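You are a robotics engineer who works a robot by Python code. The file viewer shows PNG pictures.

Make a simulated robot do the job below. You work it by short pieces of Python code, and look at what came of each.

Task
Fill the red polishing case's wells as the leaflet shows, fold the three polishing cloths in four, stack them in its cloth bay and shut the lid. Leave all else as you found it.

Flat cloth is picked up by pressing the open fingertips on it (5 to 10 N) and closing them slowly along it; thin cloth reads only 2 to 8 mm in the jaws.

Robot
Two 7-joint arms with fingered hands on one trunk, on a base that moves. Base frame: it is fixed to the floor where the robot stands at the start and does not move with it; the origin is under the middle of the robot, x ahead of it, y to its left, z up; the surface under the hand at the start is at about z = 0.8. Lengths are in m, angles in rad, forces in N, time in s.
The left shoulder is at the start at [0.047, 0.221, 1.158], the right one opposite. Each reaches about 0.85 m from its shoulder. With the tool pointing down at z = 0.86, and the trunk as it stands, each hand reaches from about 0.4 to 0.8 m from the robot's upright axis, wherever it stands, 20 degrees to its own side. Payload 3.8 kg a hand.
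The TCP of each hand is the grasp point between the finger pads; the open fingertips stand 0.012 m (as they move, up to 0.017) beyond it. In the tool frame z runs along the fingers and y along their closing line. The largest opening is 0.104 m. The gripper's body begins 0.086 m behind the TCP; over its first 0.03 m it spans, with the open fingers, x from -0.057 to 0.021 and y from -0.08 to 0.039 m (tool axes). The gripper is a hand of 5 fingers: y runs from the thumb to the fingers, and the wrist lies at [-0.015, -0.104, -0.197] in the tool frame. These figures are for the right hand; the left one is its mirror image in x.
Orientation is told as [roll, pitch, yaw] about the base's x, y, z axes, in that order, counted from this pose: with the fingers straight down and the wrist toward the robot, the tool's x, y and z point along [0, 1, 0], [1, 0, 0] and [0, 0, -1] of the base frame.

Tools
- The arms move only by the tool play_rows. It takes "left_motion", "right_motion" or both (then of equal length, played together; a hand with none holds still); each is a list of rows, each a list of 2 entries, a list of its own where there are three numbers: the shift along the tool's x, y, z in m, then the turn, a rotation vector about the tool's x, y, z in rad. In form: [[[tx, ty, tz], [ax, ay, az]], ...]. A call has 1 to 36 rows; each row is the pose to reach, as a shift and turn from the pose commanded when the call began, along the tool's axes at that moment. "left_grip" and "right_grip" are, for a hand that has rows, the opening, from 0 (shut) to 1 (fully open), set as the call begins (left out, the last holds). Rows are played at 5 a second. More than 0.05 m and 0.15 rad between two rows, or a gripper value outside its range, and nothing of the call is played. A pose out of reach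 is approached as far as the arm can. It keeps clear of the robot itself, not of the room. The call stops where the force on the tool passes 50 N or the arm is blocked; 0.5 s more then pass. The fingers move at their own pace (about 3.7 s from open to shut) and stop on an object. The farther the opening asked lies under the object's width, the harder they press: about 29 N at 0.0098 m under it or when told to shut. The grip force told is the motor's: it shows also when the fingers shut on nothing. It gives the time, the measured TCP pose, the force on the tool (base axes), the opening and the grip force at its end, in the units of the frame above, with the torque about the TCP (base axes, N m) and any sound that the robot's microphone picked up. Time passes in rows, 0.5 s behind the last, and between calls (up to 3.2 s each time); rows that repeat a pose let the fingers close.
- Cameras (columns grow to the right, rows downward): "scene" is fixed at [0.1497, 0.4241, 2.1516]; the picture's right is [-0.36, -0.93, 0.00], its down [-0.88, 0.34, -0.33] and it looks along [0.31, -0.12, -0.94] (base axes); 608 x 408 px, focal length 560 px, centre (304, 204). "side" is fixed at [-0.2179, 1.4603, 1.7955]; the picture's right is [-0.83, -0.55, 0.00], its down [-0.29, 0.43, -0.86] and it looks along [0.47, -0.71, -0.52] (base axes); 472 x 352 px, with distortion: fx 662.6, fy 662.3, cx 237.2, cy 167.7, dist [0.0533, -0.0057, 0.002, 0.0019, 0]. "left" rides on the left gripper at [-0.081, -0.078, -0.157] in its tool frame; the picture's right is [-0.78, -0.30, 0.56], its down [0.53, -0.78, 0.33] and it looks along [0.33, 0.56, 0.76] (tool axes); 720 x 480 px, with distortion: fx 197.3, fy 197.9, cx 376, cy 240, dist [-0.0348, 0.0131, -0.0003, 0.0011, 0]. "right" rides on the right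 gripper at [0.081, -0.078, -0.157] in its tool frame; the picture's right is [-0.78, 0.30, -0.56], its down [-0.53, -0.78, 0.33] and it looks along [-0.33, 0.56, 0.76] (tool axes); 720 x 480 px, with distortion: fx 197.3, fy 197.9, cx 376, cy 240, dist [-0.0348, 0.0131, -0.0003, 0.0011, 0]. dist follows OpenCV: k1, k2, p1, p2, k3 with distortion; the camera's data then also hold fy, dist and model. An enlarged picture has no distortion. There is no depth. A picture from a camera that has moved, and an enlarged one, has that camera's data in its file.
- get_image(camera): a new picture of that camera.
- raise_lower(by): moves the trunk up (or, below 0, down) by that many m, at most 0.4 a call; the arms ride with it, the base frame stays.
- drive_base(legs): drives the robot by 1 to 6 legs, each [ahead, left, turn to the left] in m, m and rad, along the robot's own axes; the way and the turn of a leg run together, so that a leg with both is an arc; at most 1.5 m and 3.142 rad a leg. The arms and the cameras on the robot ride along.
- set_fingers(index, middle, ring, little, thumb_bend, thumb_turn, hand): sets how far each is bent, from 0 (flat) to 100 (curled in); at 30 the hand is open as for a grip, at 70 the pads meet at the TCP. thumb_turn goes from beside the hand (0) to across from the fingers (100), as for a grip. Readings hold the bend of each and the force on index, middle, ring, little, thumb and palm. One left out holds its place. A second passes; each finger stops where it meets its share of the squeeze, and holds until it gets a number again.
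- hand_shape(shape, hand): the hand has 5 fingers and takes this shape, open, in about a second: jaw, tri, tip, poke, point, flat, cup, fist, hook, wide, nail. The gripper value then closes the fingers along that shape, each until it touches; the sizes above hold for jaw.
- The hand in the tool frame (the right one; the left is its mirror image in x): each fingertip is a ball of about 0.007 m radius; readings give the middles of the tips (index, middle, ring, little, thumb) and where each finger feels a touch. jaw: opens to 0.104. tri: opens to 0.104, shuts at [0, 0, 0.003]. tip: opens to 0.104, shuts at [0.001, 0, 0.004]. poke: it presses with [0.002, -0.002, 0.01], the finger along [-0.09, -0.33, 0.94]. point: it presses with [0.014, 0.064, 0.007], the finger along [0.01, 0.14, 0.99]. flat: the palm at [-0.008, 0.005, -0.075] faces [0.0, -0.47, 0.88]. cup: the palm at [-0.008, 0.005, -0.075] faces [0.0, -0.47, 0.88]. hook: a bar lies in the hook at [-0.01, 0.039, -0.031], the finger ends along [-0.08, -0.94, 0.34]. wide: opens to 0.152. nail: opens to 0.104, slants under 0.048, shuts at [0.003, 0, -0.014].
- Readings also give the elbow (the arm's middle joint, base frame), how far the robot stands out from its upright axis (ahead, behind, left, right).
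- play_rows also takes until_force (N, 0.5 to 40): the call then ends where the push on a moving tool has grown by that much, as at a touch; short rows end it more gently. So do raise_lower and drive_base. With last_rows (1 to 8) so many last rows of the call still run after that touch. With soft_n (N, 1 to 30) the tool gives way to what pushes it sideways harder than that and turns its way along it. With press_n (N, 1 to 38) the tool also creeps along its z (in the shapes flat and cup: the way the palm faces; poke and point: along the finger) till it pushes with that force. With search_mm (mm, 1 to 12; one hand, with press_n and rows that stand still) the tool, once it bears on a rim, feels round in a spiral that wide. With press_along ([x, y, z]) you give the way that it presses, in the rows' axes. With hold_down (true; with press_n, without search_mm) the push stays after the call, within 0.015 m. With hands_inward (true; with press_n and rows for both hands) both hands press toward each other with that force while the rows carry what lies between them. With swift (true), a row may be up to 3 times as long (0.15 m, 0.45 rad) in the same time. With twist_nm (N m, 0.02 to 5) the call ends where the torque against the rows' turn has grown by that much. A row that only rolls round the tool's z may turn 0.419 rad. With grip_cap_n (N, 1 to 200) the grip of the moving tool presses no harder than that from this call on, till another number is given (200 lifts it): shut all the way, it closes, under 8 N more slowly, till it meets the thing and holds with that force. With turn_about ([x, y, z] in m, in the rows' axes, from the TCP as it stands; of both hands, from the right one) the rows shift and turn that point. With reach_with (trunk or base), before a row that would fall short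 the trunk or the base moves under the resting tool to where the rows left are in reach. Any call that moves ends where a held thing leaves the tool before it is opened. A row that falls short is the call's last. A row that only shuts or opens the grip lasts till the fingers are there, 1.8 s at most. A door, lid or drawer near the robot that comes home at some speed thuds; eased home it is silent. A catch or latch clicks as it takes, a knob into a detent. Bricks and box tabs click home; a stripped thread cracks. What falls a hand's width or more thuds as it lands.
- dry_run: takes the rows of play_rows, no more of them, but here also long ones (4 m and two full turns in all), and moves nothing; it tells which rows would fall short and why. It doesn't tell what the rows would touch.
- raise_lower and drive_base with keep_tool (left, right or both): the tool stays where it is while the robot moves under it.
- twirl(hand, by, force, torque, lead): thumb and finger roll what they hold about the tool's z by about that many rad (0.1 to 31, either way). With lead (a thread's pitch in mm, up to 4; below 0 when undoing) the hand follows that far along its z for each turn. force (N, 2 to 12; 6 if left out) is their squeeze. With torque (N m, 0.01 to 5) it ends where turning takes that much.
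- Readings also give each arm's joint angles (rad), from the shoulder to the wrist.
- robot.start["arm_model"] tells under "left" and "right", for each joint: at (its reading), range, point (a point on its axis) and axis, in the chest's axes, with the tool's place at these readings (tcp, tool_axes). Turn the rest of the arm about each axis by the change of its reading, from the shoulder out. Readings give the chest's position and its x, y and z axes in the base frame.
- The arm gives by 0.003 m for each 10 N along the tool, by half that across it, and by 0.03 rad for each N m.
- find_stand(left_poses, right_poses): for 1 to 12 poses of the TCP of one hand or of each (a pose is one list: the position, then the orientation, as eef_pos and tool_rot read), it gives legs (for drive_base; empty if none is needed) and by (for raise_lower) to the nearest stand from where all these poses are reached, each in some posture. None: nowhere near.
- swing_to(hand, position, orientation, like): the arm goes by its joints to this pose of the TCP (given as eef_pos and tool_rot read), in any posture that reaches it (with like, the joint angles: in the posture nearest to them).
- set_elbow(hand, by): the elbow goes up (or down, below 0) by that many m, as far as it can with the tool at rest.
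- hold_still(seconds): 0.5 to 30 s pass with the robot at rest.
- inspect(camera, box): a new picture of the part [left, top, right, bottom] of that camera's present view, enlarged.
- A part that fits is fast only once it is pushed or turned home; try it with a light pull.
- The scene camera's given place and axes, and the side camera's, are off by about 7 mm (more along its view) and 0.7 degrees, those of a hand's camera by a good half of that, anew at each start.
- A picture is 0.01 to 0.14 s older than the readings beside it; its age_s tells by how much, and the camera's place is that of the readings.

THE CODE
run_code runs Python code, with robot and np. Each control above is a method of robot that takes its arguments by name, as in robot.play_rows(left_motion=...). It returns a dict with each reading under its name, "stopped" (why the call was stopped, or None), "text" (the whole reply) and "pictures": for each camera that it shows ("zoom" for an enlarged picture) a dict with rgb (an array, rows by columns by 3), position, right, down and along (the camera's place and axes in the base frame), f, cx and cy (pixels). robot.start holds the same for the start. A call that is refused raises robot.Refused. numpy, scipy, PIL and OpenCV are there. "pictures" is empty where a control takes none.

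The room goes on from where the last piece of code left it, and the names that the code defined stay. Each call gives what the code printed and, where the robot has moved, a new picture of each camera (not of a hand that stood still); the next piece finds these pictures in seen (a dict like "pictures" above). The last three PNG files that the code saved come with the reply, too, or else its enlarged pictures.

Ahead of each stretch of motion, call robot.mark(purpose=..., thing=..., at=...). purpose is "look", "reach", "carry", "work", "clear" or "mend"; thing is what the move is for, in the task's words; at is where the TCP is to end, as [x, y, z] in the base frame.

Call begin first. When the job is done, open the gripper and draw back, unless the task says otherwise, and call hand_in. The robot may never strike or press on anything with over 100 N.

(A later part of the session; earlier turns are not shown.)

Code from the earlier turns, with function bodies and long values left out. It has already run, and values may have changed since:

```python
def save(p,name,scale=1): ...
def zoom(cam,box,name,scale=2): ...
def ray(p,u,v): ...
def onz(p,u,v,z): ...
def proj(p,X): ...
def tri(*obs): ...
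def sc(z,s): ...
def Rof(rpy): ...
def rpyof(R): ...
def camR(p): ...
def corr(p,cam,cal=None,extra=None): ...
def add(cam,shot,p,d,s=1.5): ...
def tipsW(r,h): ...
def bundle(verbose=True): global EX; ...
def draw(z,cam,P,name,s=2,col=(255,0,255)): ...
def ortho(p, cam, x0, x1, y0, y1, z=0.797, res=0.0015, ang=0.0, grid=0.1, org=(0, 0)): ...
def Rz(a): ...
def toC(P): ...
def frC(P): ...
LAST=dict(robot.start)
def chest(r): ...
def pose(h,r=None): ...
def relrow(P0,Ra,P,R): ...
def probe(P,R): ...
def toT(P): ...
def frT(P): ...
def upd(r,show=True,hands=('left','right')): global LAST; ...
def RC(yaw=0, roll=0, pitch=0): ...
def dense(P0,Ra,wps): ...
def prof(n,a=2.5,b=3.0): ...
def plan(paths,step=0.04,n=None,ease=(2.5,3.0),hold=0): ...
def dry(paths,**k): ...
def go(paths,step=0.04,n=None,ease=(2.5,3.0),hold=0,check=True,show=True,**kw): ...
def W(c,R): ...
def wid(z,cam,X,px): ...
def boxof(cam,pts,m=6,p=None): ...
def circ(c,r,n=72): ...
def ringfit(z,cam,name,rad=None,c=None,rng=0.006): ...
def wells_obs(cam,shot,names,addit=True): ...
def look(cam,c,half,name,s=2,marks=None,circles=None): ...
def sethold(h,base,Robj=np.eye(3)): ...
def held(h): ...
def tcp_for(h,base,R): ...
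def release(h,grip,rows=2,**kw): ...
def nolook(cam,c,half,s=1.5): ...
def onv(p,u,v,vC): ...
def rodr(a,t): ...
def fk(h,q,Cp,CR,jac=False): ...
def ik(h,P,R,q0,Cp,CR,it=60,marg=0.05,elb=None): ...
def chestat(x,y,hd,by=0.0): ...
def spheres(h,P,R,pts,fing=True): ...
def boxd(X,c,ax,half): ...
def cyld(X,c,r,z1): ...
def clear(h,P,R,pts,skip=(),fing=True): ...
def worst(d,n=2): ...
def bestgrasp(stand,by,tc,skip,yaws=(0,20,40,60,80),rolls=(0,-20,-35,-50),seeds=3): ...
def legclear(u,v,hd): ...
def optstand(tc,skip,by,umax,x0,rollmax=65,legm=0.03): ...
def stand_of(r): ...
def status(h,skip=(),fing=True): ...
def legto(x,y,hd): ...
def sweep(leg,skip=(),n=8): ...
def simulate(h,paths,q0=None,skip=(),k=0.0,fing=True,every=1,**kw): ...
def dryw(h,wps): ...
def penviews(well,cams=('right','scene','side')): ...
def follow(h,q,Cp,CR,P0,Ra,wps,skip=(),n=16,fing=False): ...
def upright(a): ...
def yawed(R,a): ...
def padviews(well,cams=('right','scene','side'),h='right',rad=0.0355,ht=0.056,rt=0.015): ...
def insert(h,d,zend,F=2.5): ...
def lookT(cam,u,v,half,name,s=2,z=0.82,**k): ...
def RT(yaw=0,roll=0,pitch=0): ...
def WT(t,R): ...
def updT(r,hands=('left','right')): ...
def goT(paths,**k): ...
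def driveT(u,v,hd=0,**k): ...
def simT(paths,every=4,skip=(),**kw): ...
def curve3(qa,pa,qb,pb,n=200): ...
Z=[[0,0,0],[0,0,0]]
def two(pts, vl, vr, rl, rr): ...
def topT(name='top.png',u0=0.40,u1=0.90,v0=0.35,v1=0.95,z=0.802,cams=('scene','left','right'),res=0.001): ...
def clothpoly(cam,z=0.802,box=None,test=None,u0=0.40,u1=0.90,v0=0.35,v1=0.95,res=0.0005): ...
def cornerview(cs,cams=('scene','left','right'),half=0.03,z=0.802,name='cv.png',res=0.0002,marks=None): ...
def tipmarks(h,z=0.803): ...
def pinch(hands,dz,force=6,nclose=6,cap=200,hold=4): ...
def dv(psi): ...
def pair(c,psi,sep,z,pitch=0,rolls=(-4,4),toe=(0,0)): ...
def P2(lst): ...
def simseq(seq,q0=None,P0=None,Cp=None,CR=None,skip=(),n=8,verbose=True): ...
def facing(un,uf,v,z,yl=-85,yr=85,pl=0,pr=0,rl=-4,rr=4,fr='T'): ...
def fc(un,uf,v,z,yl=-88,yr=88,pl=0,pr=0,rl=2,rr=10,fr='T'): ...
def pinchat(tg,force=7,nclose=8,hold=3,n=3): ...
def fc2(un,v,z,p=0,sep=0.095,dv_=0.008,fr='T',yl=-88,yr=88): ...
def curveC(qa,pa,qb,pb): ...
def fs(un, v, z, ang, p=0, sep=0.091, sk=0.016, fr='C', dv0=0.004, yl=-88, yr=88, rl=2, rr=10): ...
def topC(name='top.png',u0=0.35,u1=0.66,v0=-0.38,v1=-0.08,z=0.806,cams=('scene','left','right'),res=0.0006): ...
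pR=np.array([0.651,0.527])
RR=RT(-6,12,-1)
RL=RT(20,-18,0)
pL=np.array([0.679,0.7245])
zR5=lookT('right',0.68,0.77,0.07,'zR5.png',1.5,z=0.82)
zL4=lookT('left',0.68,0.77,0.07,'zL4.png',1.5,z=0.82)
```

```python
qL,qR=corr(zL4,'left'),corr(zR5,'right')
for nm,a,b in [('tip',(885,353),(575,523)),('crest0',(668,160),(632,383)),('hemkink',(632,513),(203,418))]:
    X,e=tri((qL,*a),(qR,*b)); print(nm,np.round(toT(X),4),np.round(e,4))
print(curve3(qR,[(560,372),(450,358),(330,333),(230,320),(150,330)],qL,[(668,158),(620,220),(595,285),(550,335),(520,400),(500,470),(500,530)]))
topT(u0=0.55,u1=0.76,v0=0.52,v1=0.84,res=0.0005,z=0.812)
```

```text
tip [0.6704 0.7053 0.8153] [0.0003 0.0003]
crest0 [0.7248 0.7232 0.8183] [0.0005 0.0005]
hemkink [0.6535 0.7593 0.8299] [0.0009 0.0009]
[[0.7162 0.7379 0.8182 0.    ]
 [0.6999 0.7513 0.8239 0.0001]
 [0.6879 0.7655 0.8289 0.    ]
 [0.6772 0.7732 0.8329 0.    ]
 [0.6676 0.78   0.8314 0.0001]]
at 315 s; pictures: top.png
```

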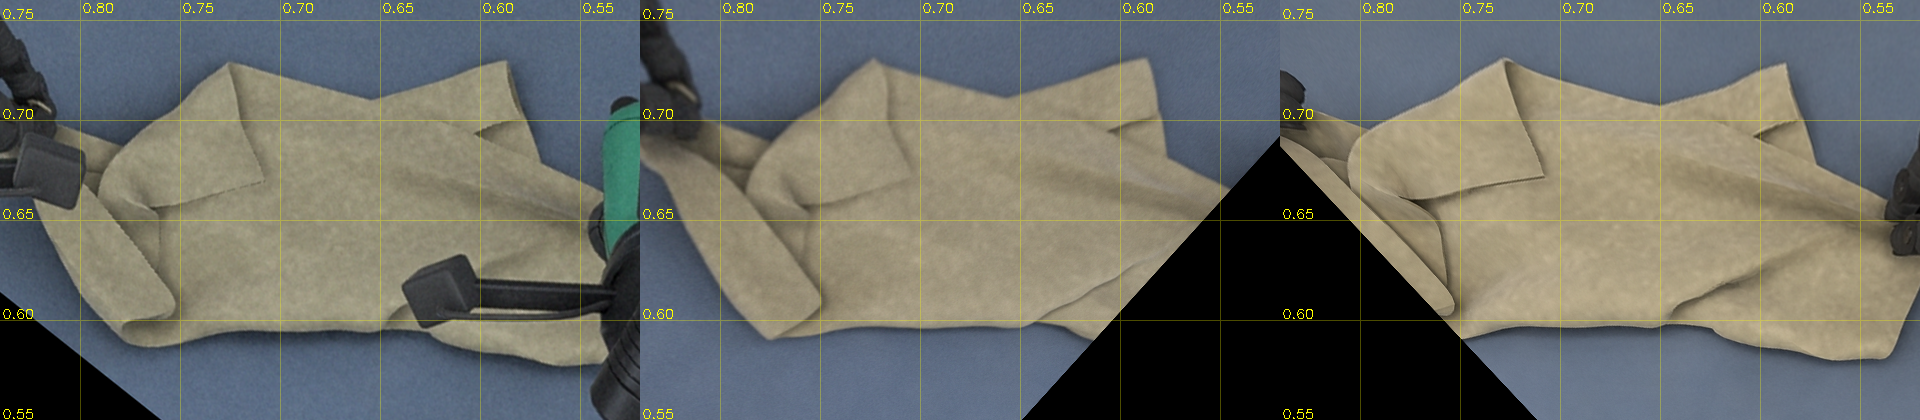

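```python
updT(robot.hand_shape(shape='jaw',hand='left'),('left',))
RL=RT(22,-10,0); pL=np.array([0.697,0.727])
robot.mark(purpose='reach',thing='beige polishing cloth, the dog-eared corner',at=list(frT([*pL,0.84])))
paths={'left':[WT([0.692,0.805,0.862],RT(7,-8,0)),WT([0.696,0.745,0.868],RT(18,-10,0)),WT([*pL,0.842],RL)]}
simT(paths,n=12)
r=goT(paths,n=12,left_grip=0.26)
zR5=lookT('right',*pL,0.05,'zR5.png',1.5,z=0.82,marks=tipmarks('left',0.815))
zL4=lookT('left',*pL,0.05,'zL4.png',1.5,z=0.82,marks=tipmarks('left',0.815))
print(toT(tipsW(LAST,'left')))
```

```text
t=316.2 stopped=None
 left T[0.6917 0.8106 0.8368] rot[-7.9  0.2  5. ] F[-0.2  0.1  0.4] w=0.0956 ff=0.1 [0.0, 0.0, 0.0, 0.0, 0.0, 0.0] elb[0.34 1.06 1.03] q[ 1.02  0.79 -1.08  1.75  0.65 -1.14  1.04]
sim rows 12 err 0.000 room (0.061, 'right', 0, 'table', 'hand') hands (0.04, 11, 'cam', 'cam') {'left': array([ 1.06,  0.51, -1.13,  1.67,  0.42, -1.42,  1.44])}
t=319.2 stopped=None
 left T[0.6968 0.7269 0.8414] rot[-9.7 -0.1 21.8] F[-0.1 -0.1  0.4] w=0.0279 ff=0.1 [0.1, 0.0, 0.1, 0.0, 0.0, 0.1] elb[0.38 0.99 1.01] q[ 1.06  0.5  -1.13  1.67  0.42 -1.42  1.43]
[[0.7186 0.7284 0.839 ]
 [0.7108 0.7433 0.8355]
 [0.7059 0.7596 0.8368]
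 [0.7013 0.7758 0.8455]
 [0.6764 0.7176 0.8383]]
at 319 s; pictures: scene, left, side, zR5.png, zL4.png
```

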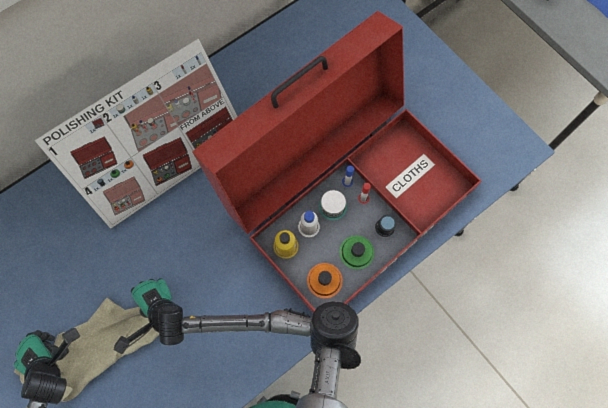

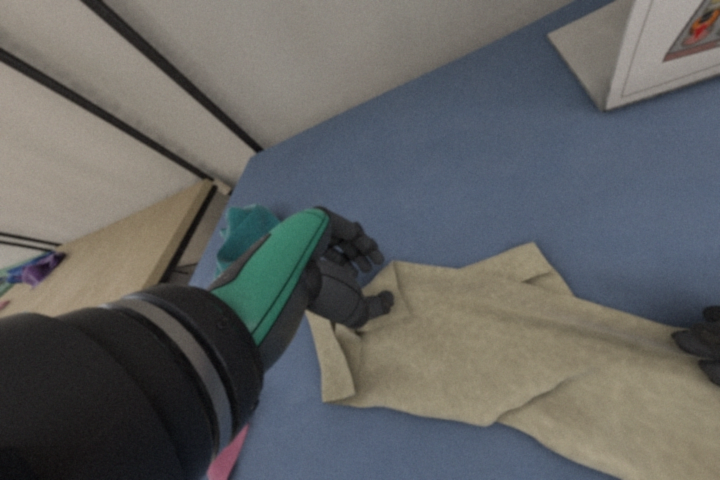

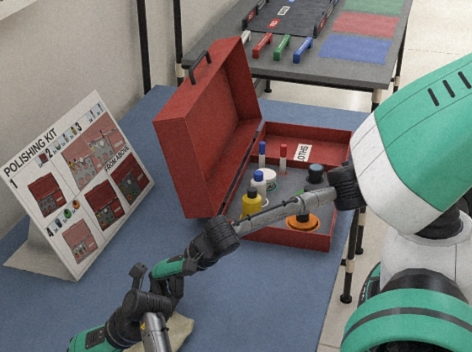

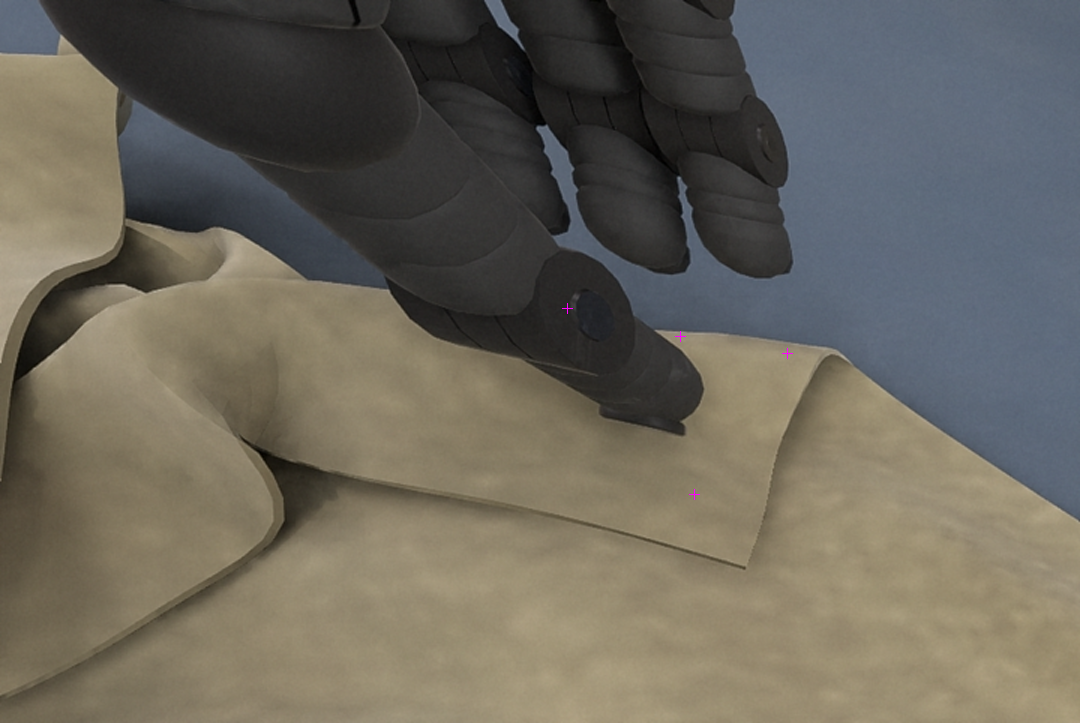

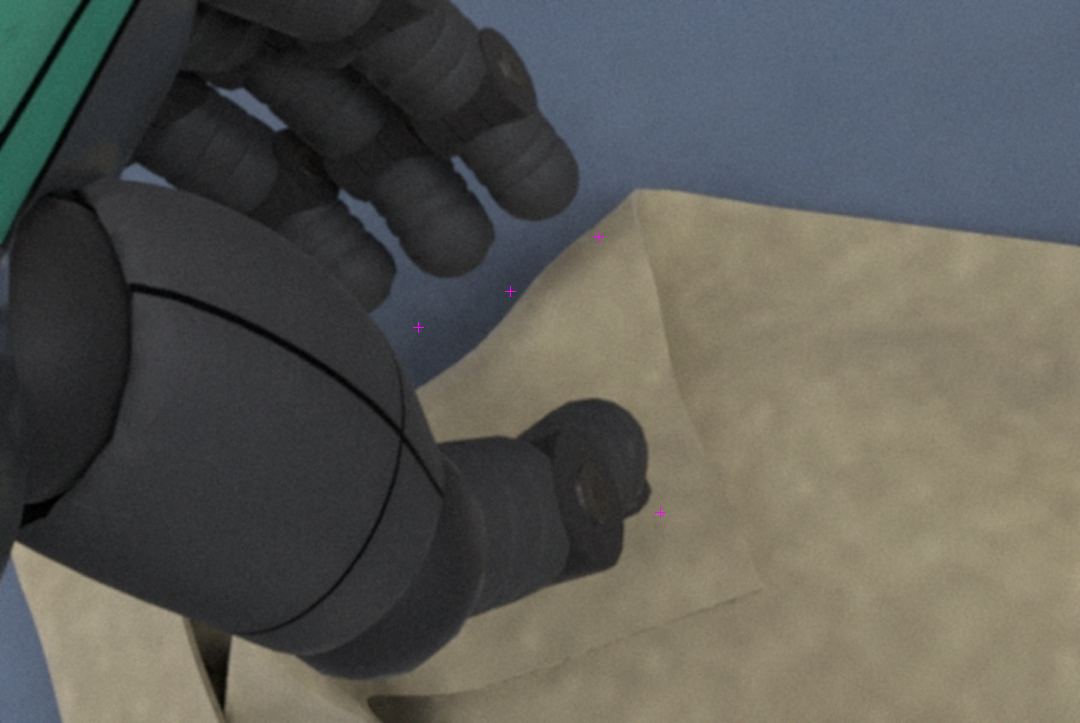

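```python
r=pinchat({'left':WT([0.697,0.7295,0.8225],RT(22,-8,1))},force=5,nclose=6,n=4)
zR5=lookT('right',*pL,0.04,'zR5.png',1.5,z=0.82)
zL4=lookT('left',*pL,0.04,'zL4.png',1.5,z=0.82)
```

```text
t=321.0 stopped=None
 left T[0.697  0.7278 0.8168] rot[-8.4  0.9 21.8] F[-0.8  0.4  6.5] w=0.0256 ff=0.0 [0.0, 0.0, 0.0, 0.0, 0.0, 0.0] elb[0.38 0.99 1.  ] q[ 1.03  0.48 -1.15  1.61  0.4  -1.39  1.42]
  * left_mean force: [-0.86, 0.24, 5.38]
  * right_mean force: [0.09, -0.11, 5.7]
t=323.9 stopped=None
 left T[0.6979 0.7276 0.8178] rot[-8.4  0.7 21.8] F[ 0.3 -0.2  5.3] w=0.0000 ff=29.2 [0.1, 0.0, 0.1, 0.0, 0.0, 0.0] elb[0.38 0.99 1.  ] q[ 1.03  0.48 -1.15  1.61  0.4  -1.39  1.42]
  * left_mean force: [-0.26, -0.1, 4.9]
  * right_mean force: [-0.04, -0.14, 5.83]
left [[-0.0062, 0.0051, 0.0044], [0.0098, 0.0027, 0.005], [0.0278, 0.0, 0.0001], [0.0423, 0.001, -0.0114], [-0.0008, -0.0075, 0.0041]]
at 325 s; pictures: scene, left, side, zR5.png, zL4.png
```

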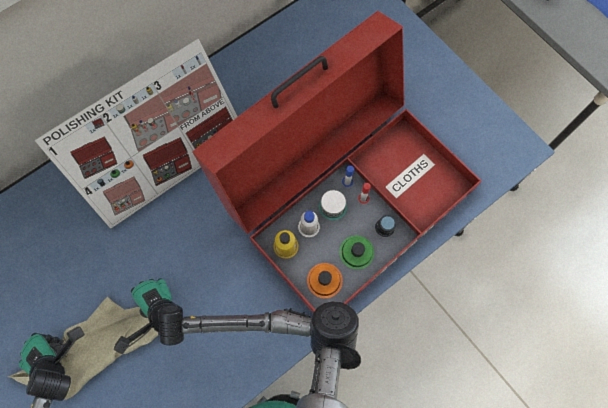

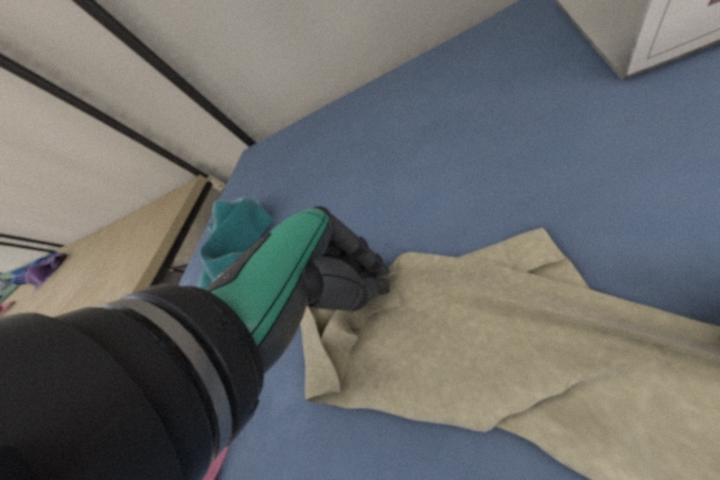

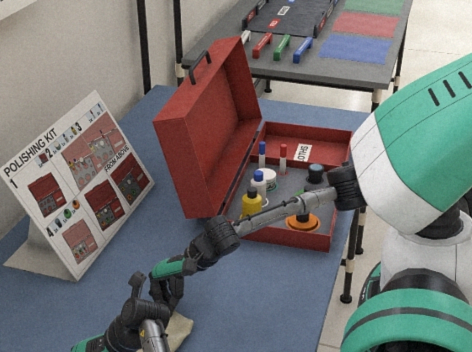

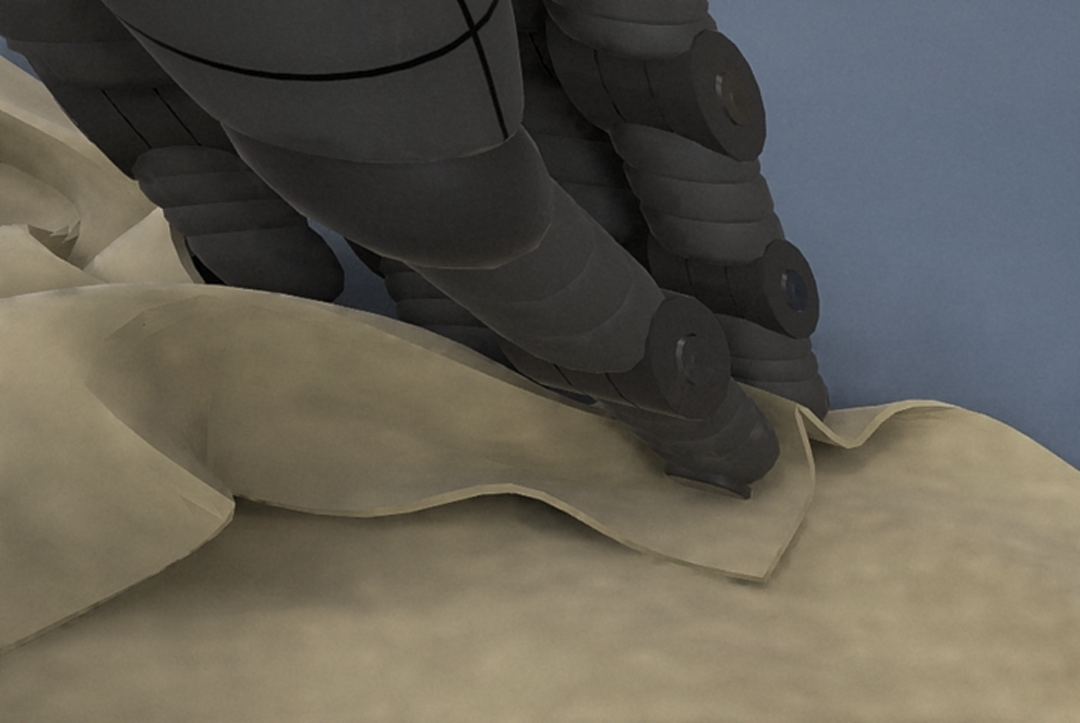

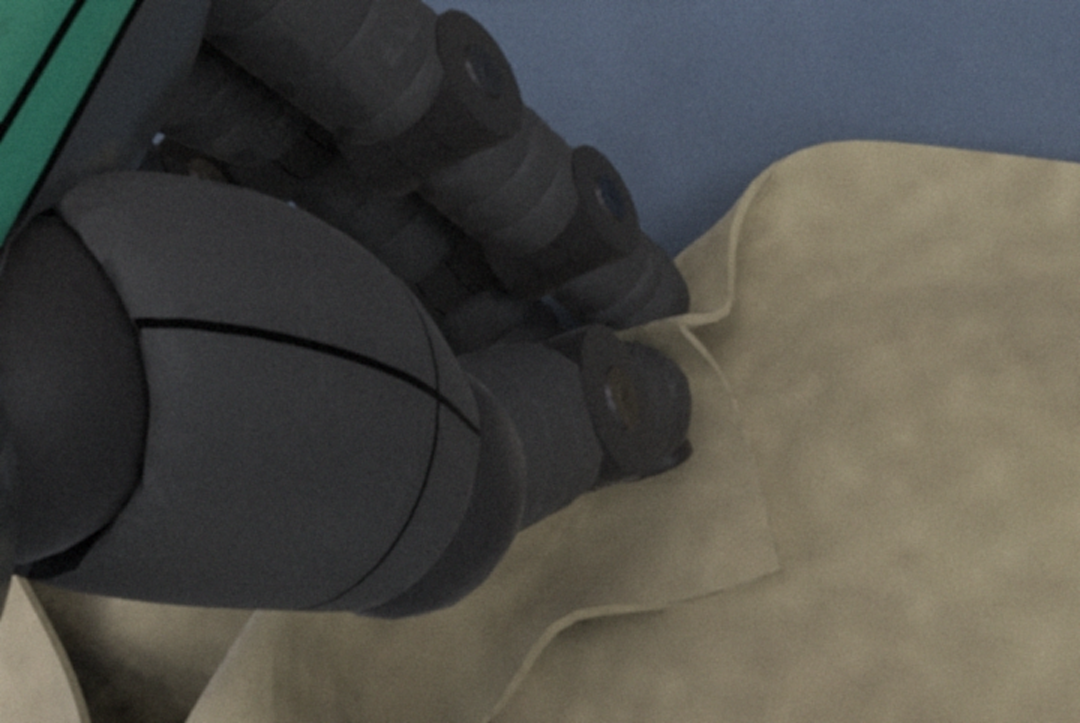

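```python
robot.mark(purpose='work',thing='beige polishing cloth, hang it open',at=list(frT([0.83,0.785,1.125])))
vc=0.665
paths={'left':[WT([0.698,0.73,0.845],RT(22,-9,0)),WT([0.70,0.755,0.96],RT(12,-14,-10)),WT([0.82,vc+0.122,1.125],RT(0,-18,-30))],
       'right':[WT([0.651,0.526,0.843],RR),WT([0.685,0.53,0.96],RT(-3,12,-10)),WT([0.82,vc-0.122,1.125],RT(0,12,-30))]}
simT(paths,step=0.024)
r=goT(paths,step=0.024)
```

```text
sim rows 18 err 0.000 room (0.065, 'right', 0, 'table', 'hand') hands (0.038, 0, 'cam', 'cam') {'left': array([ 1.37,  0.62, -0.89,  1.58,  0.57, -1.06,  1.01]), 'right': array([ 1.37,  0.56, -0.89,  1.58,  0.48, -1.16,  0.97])}
t=328.6 stopped=None
 left T[0.8221 0.7855 1.1216] rot[-20.2 -28.   10. ] F[-0.7 -3.8 -0.1] w=0.0000 ff=29.1 [0.1, 0.0, 0.1, 0.1, 0.0, 0.0] elb[0.4  1.02 1.09] q[ 1.36  0.61 -0.88  1.58  0.57 -1.06  1.  ]
 right T[0.8214 0.5443 1.122 ] rot[ 13.8 -28.8  -6.4] F[-0.1  3.9 -0.1] w=0.0000 ff=29.4 [0.0, 0.0, 0.1, 0.0, 0.1, 0.0] elb[0.42 0.3  1.09] q[ 1.37  0.56 -0.89  1.58  0.49 -1.16  0.96]
at 329 s; pictures: scene, right, left, side
```

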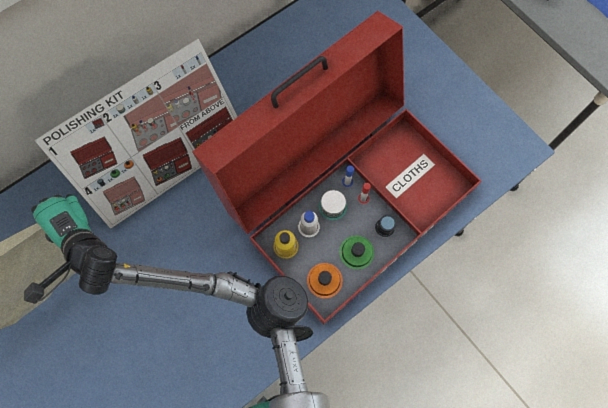

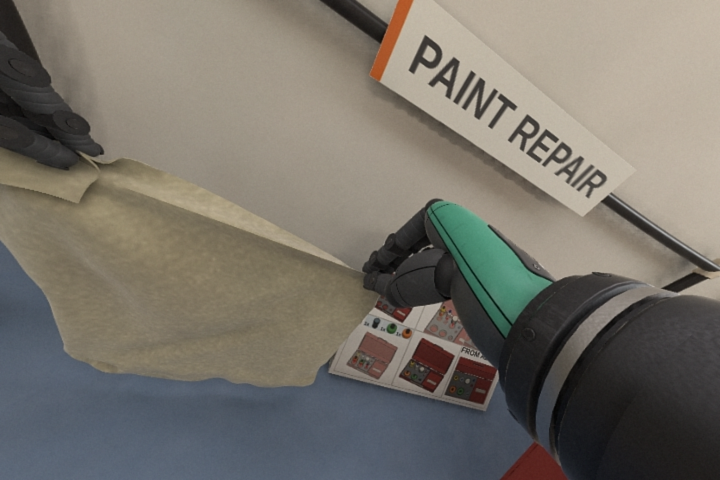

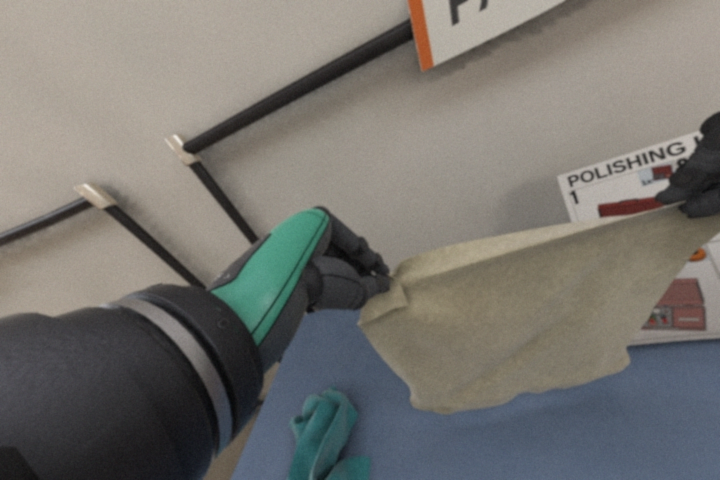

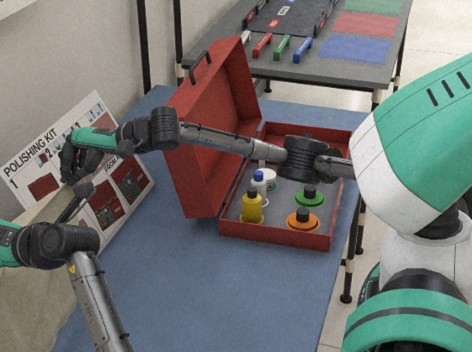

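```python
zL3=sc(zoom('left',[340,180,720,430],'zL.png',2),2)
zR3=sc(zoom('right',[0,130,400,410],'zR.png',2),2)
```

```text
at 331 s; pictures: zL.png, zR.png
```

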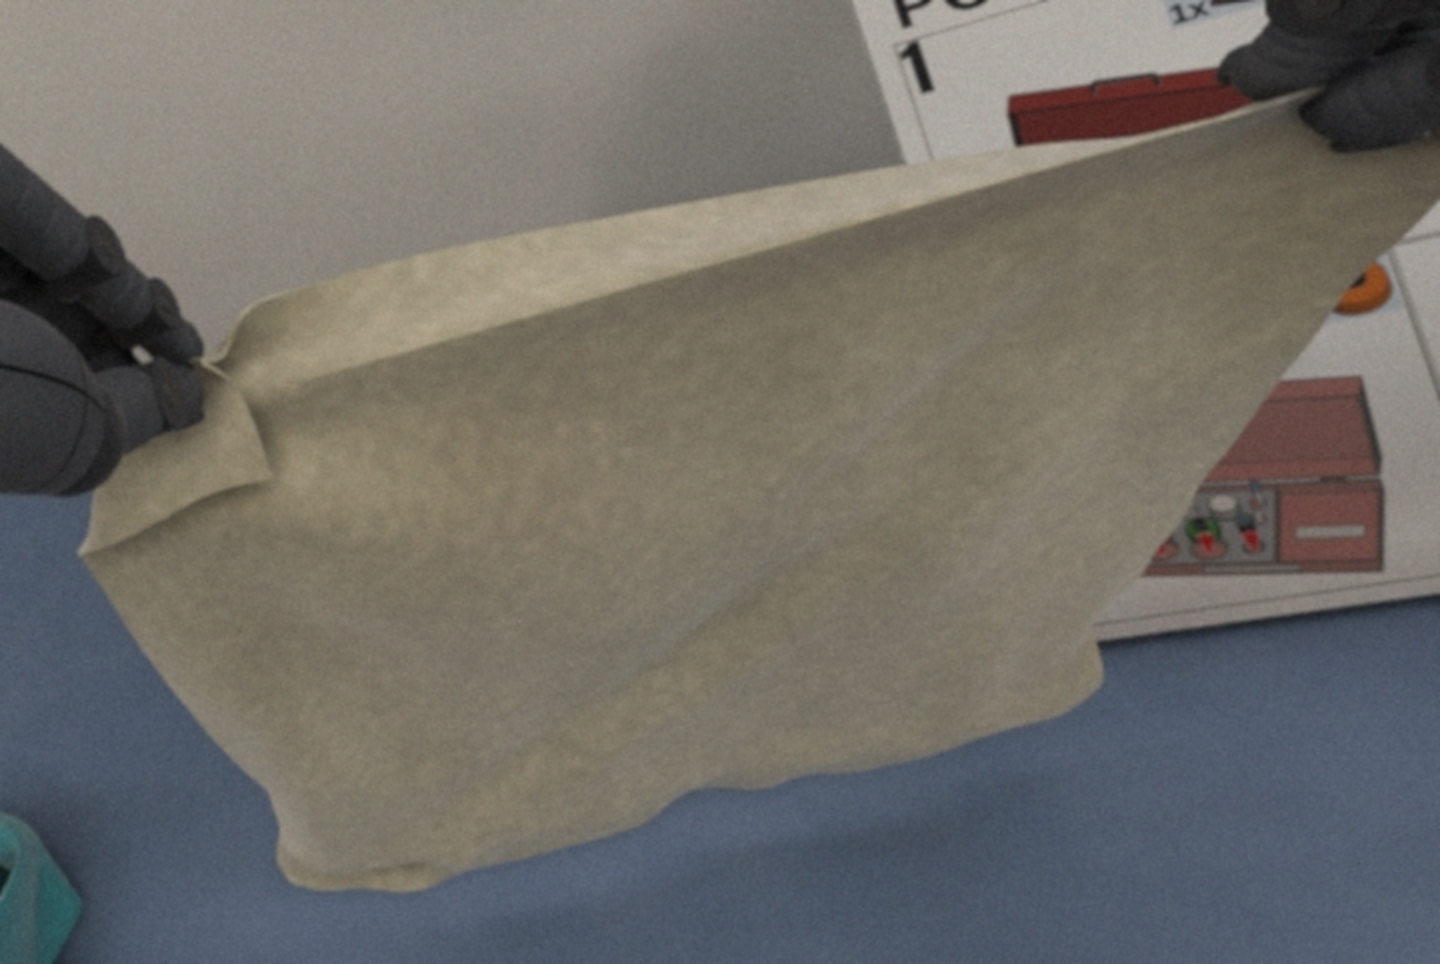

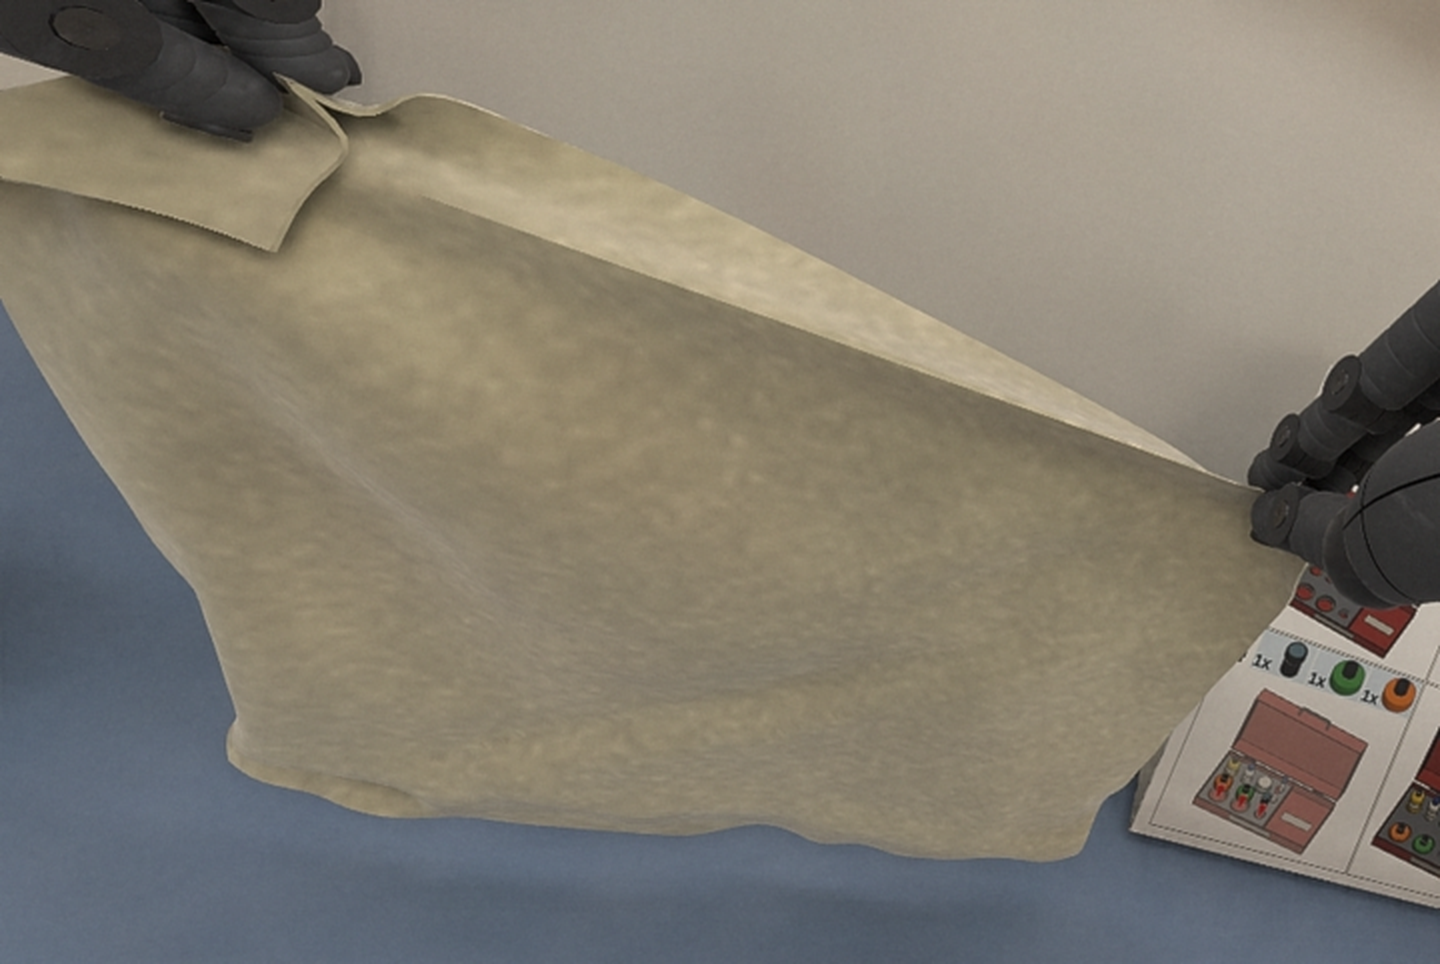

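```python
robot.mark(purpose='work',thing='beige polishing cloth, lay it out flat',at=list(frT([0.51,0.78,0.83])))
s_=0.235
paths=P2([pair((0.81,vc),0,s_,1.085,-27,(-18,12)),pair((0.75,vc),0,s_,1.05,-21,(-17,12)),pair((0.66,vc),0,s_,0.99,-12,(-16,12)),pair((0.56,vc),0,s_,0.885,-3,(-14,12)),pair((0.505,vc),0,s_,0.832,2,(-14,12))])
r=goT(paths,step=0.026)
r=updT(robot.play_rows(left_motion=[Z]*3,right_motion=[Z]*3,left_grip=0.30,right_grip=0.30))
topT(u0=0.42,u1=0.85,v0=0.42,v1=0.90,res=0.0008)
```

```text
t=335.6 stopped=None
 left T[0.505  0.7829 0.8316] rot[-14.1   1.9  -0.1] F[-0.2 -0.2  0.3] w=0.0000 ff=28.9 [0.0, 0.1, 0.1, 0.1, 0.0, 0.1] elb[0.24 1.13 1.05] q[ 0.7   1.17 -1.06  2.4   0.5  -1.11  1.35]
 right T[0.5062 0.547  0.8308] rot[12.   1.9 -0.1] F[0.3 0.3 0.3] w=0.0000 ff=29.0 [0.0, 0.0, 0.0, 0.0, 0.1, 0.1] elb[0.27 0.19 1.02] q[ 0.68  1.04 -1.05  2.4   0.43 -1.26  1.36]
t=336.9 stopped=None
 left T[0.5052 0.7829 0.8314] rot[-14.    1.9  -0.1] F[-0.3  0.2  0.2] w=0.0319 ff=0.1 [0.0, 0.0, 0.0, 0.1, 0.1, 0.0] elb[0.24 1.13 1.05] q[ 0.7   1.17 -1.06  2.4   0.51 -1.11  1.35]
 right T[0.5064 0.5471 0.8305] rot[12.   1.9 -0.1] F[ 0.2 -0.2  0.2] w=0.0327 ff=0.0 [0.1, 0.0, 0.0, 0.0, 0.0, 0.0] elb[0.27 0.19 1.02] q[ 0.68  1.04 -1.05  2.4   0.43 -1.26  1.36]
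  * left_mean force: [-0.12, -0.02, 0.36]
  * right_mean force: [0.24, 0.14, 0.19]
at 337 s; pictures: scene, right, left, side, top.png
```

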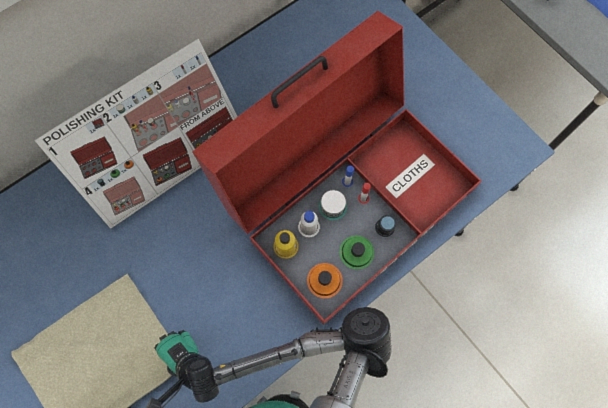

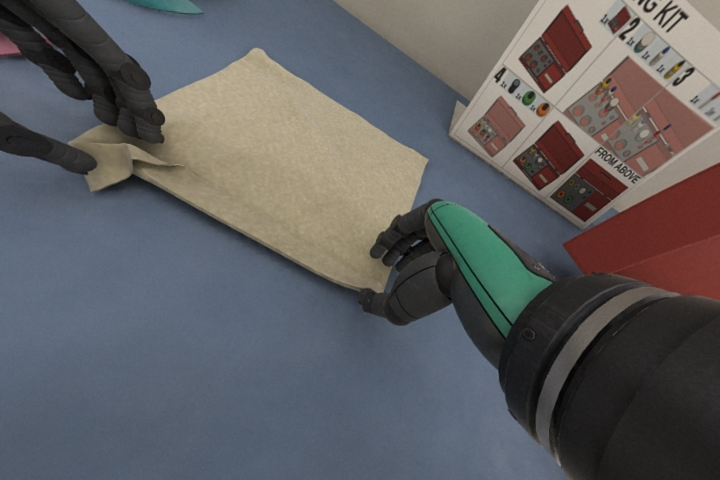

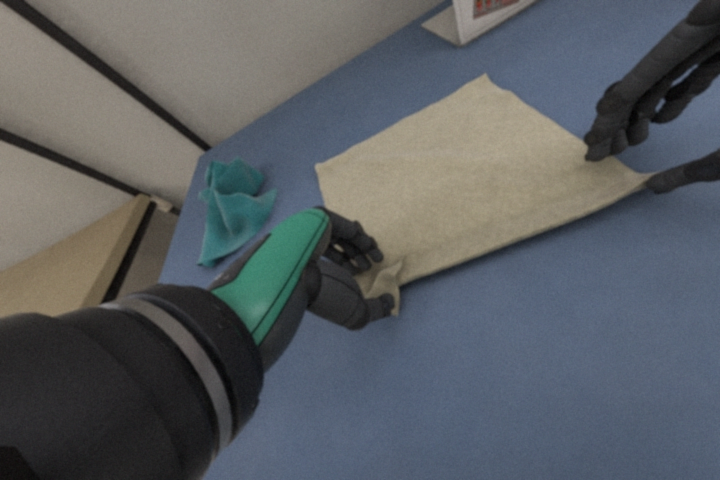

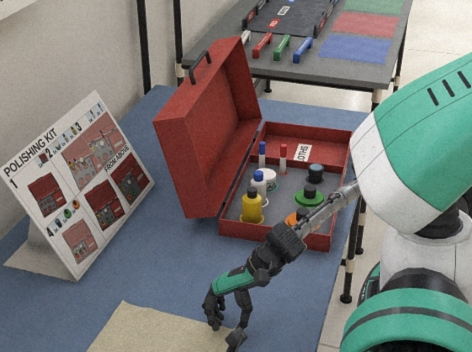

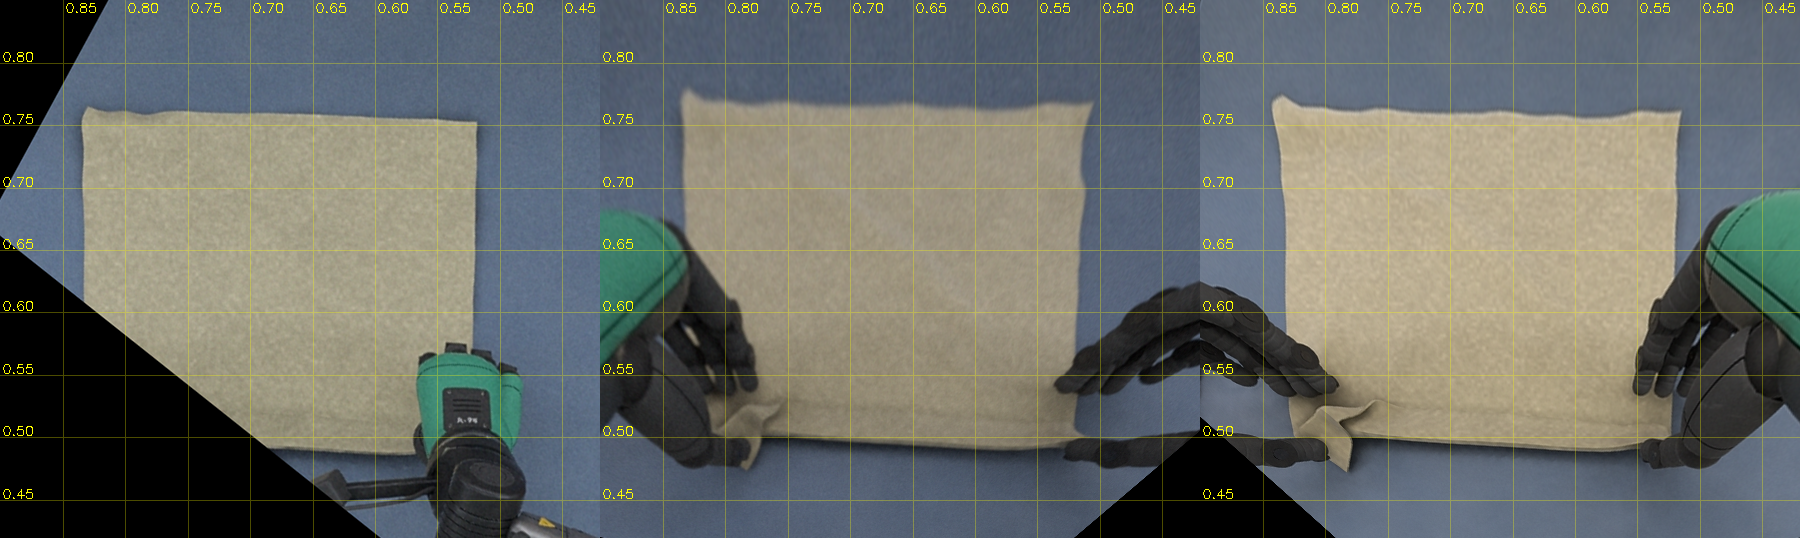

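```python
cornerview([(0.755,0.82),(0.745,0.53)],half=0.035,res=0.00016)
z1=lookT('side',0.745,0.53,0.04,'zD.png',1.5,z=0.805)
z2=lookT('right',0.755,0.82,0.035,'zR.png',1.5,z=0.805)
```

```text
at 337 s; pictures: cv.png, zD.png, zR.png
```

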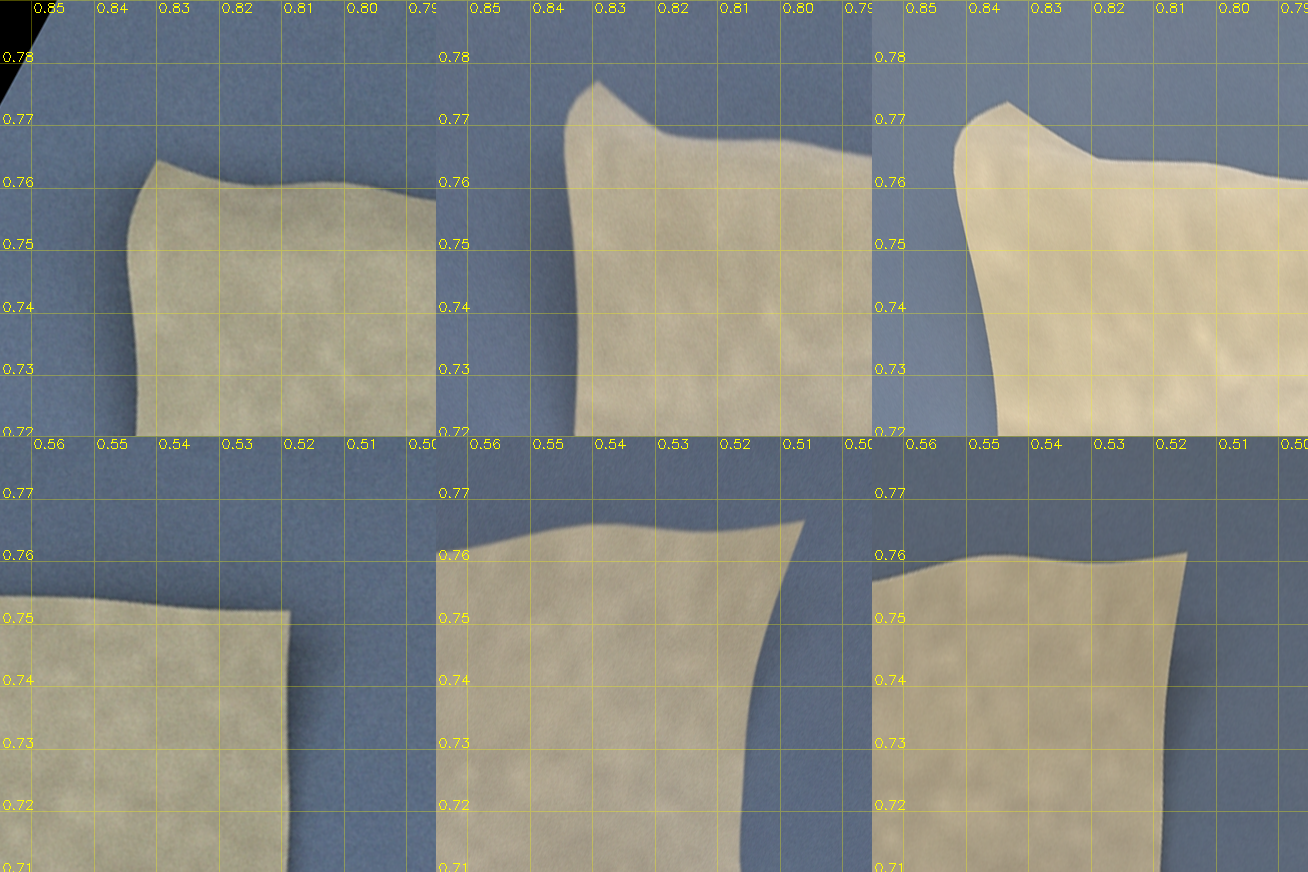

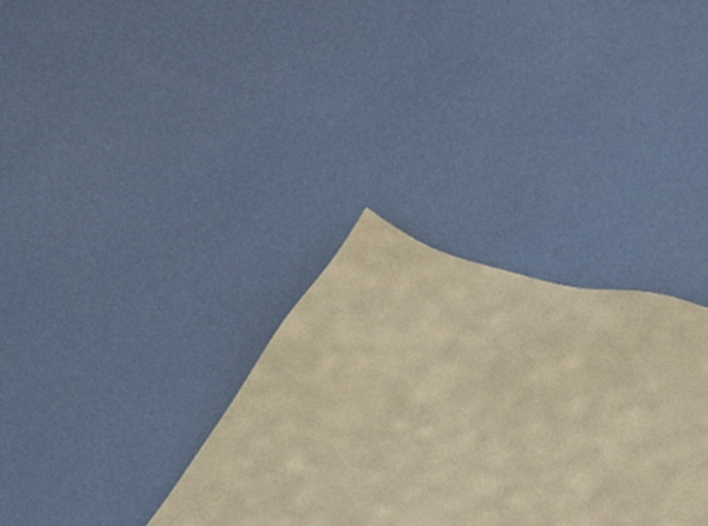

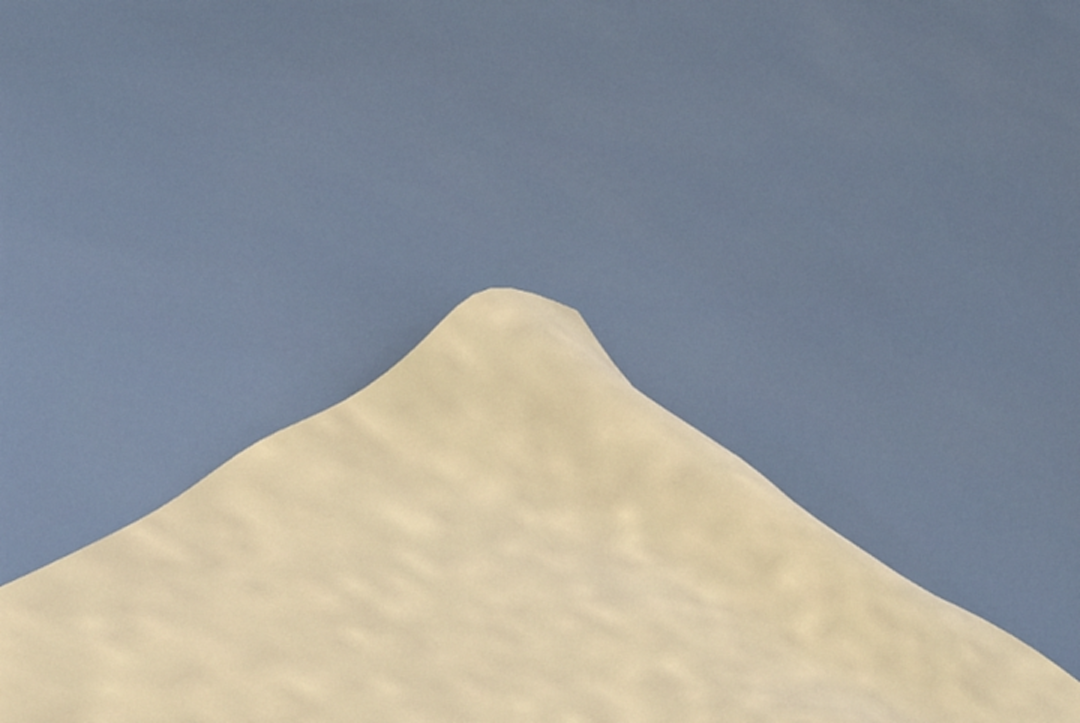

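```python
pL=np.array([0.733,0.803]); pR=np.array([0.722,0.549])
RL=RT(33,-10,-1); RR=RT(-37,10,-1)
paths={'left':[WT([0.51,0.785,0.855],RT(0,-14,5)),WT([0.62,0.795,0.885],RT(15,-13,2)),WT([pL[0]-0.005,pL[1],0.86],RL),WT([*pL,0.83],RL)],
       'right':[WT([0.511,0.547,0.855],RT(0,12,5)),WT([0.62,0.545,0.885],RT(-17,12,2)),WT([pR[0]-0.005,pR[1],0.86],RR),WT([*pR,0.83],RR)]}
simT(paths,step=0.032); print(dry(paths,step=0.032))
```

```text
sim rows 13 err 0.000 room (0.076, 'left', 12, 'table', 'hand') hands (0.015, 10, 'cam', 'cam') {'left': array([ 1.04,  0.56, -1.08,  1.56,  0.39, -1.39,  1.49]), 'right': array([ 1.01,  0.45, -1.06,  1.56,  0.29, -1.53,  1.6 ])}
every row is in reach (13 rows)
at 337 s; pictures: scene, side
```

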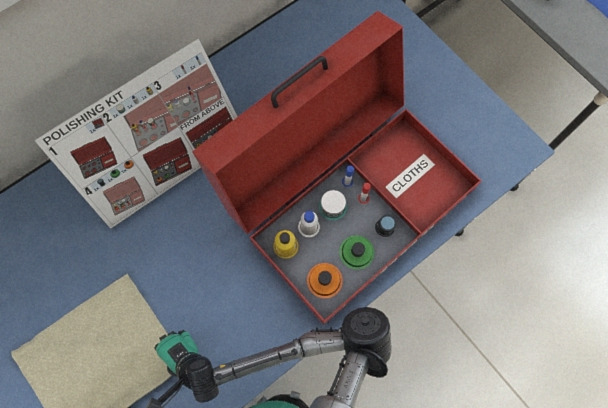

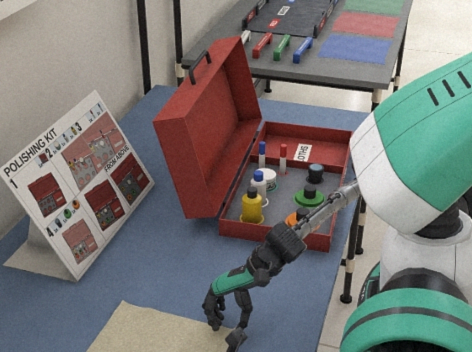

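```python
robot.mark(purpose='reach',thing='beige polishing cloth, its two far corners',at=list(frT([*pL,0.83])))
r=goT(paths,step=0.032)
zL4=lookT('left',*pL,0.05,'zL4.png',1.3,z=0.81,marks=tipmarks('left'))
zR4=lookT('right',*pR,0.05,'zR4.png',1.3,z=0.81,marks=tipmarks('right'))
```

```text
t=340.1 stopped=None
 left T[0.733  0.8022 0.8296] rot[-10.1  -1.   32.9] F[-0.4  0.2  0.4] w=0.0319 ff=0.0 [0.0, 0.0, 0.0, 0.0, 0.0, 0.0] elb[0.37 1.01 1.01] q[ 1.04  0.56 -1.08  1.56  0.39 -1.39  1.49]
 right T[0.7219 0.5495 0.83  ] rot[ 10.1  -1.2 -37. ] F[0.  0.  0.2] w=0.0327 ff=0.0 [0.0, 0.0, 0.0, 0.0, 0.0, 0.0] elb[0.39 0.33 0.99] q[ 1.02  0.45 -1.07  1.56  0.29 -1.53  1.6 ]
at 340 s; pictures: scene, right, left, side, zL4.png, zR4.png
```

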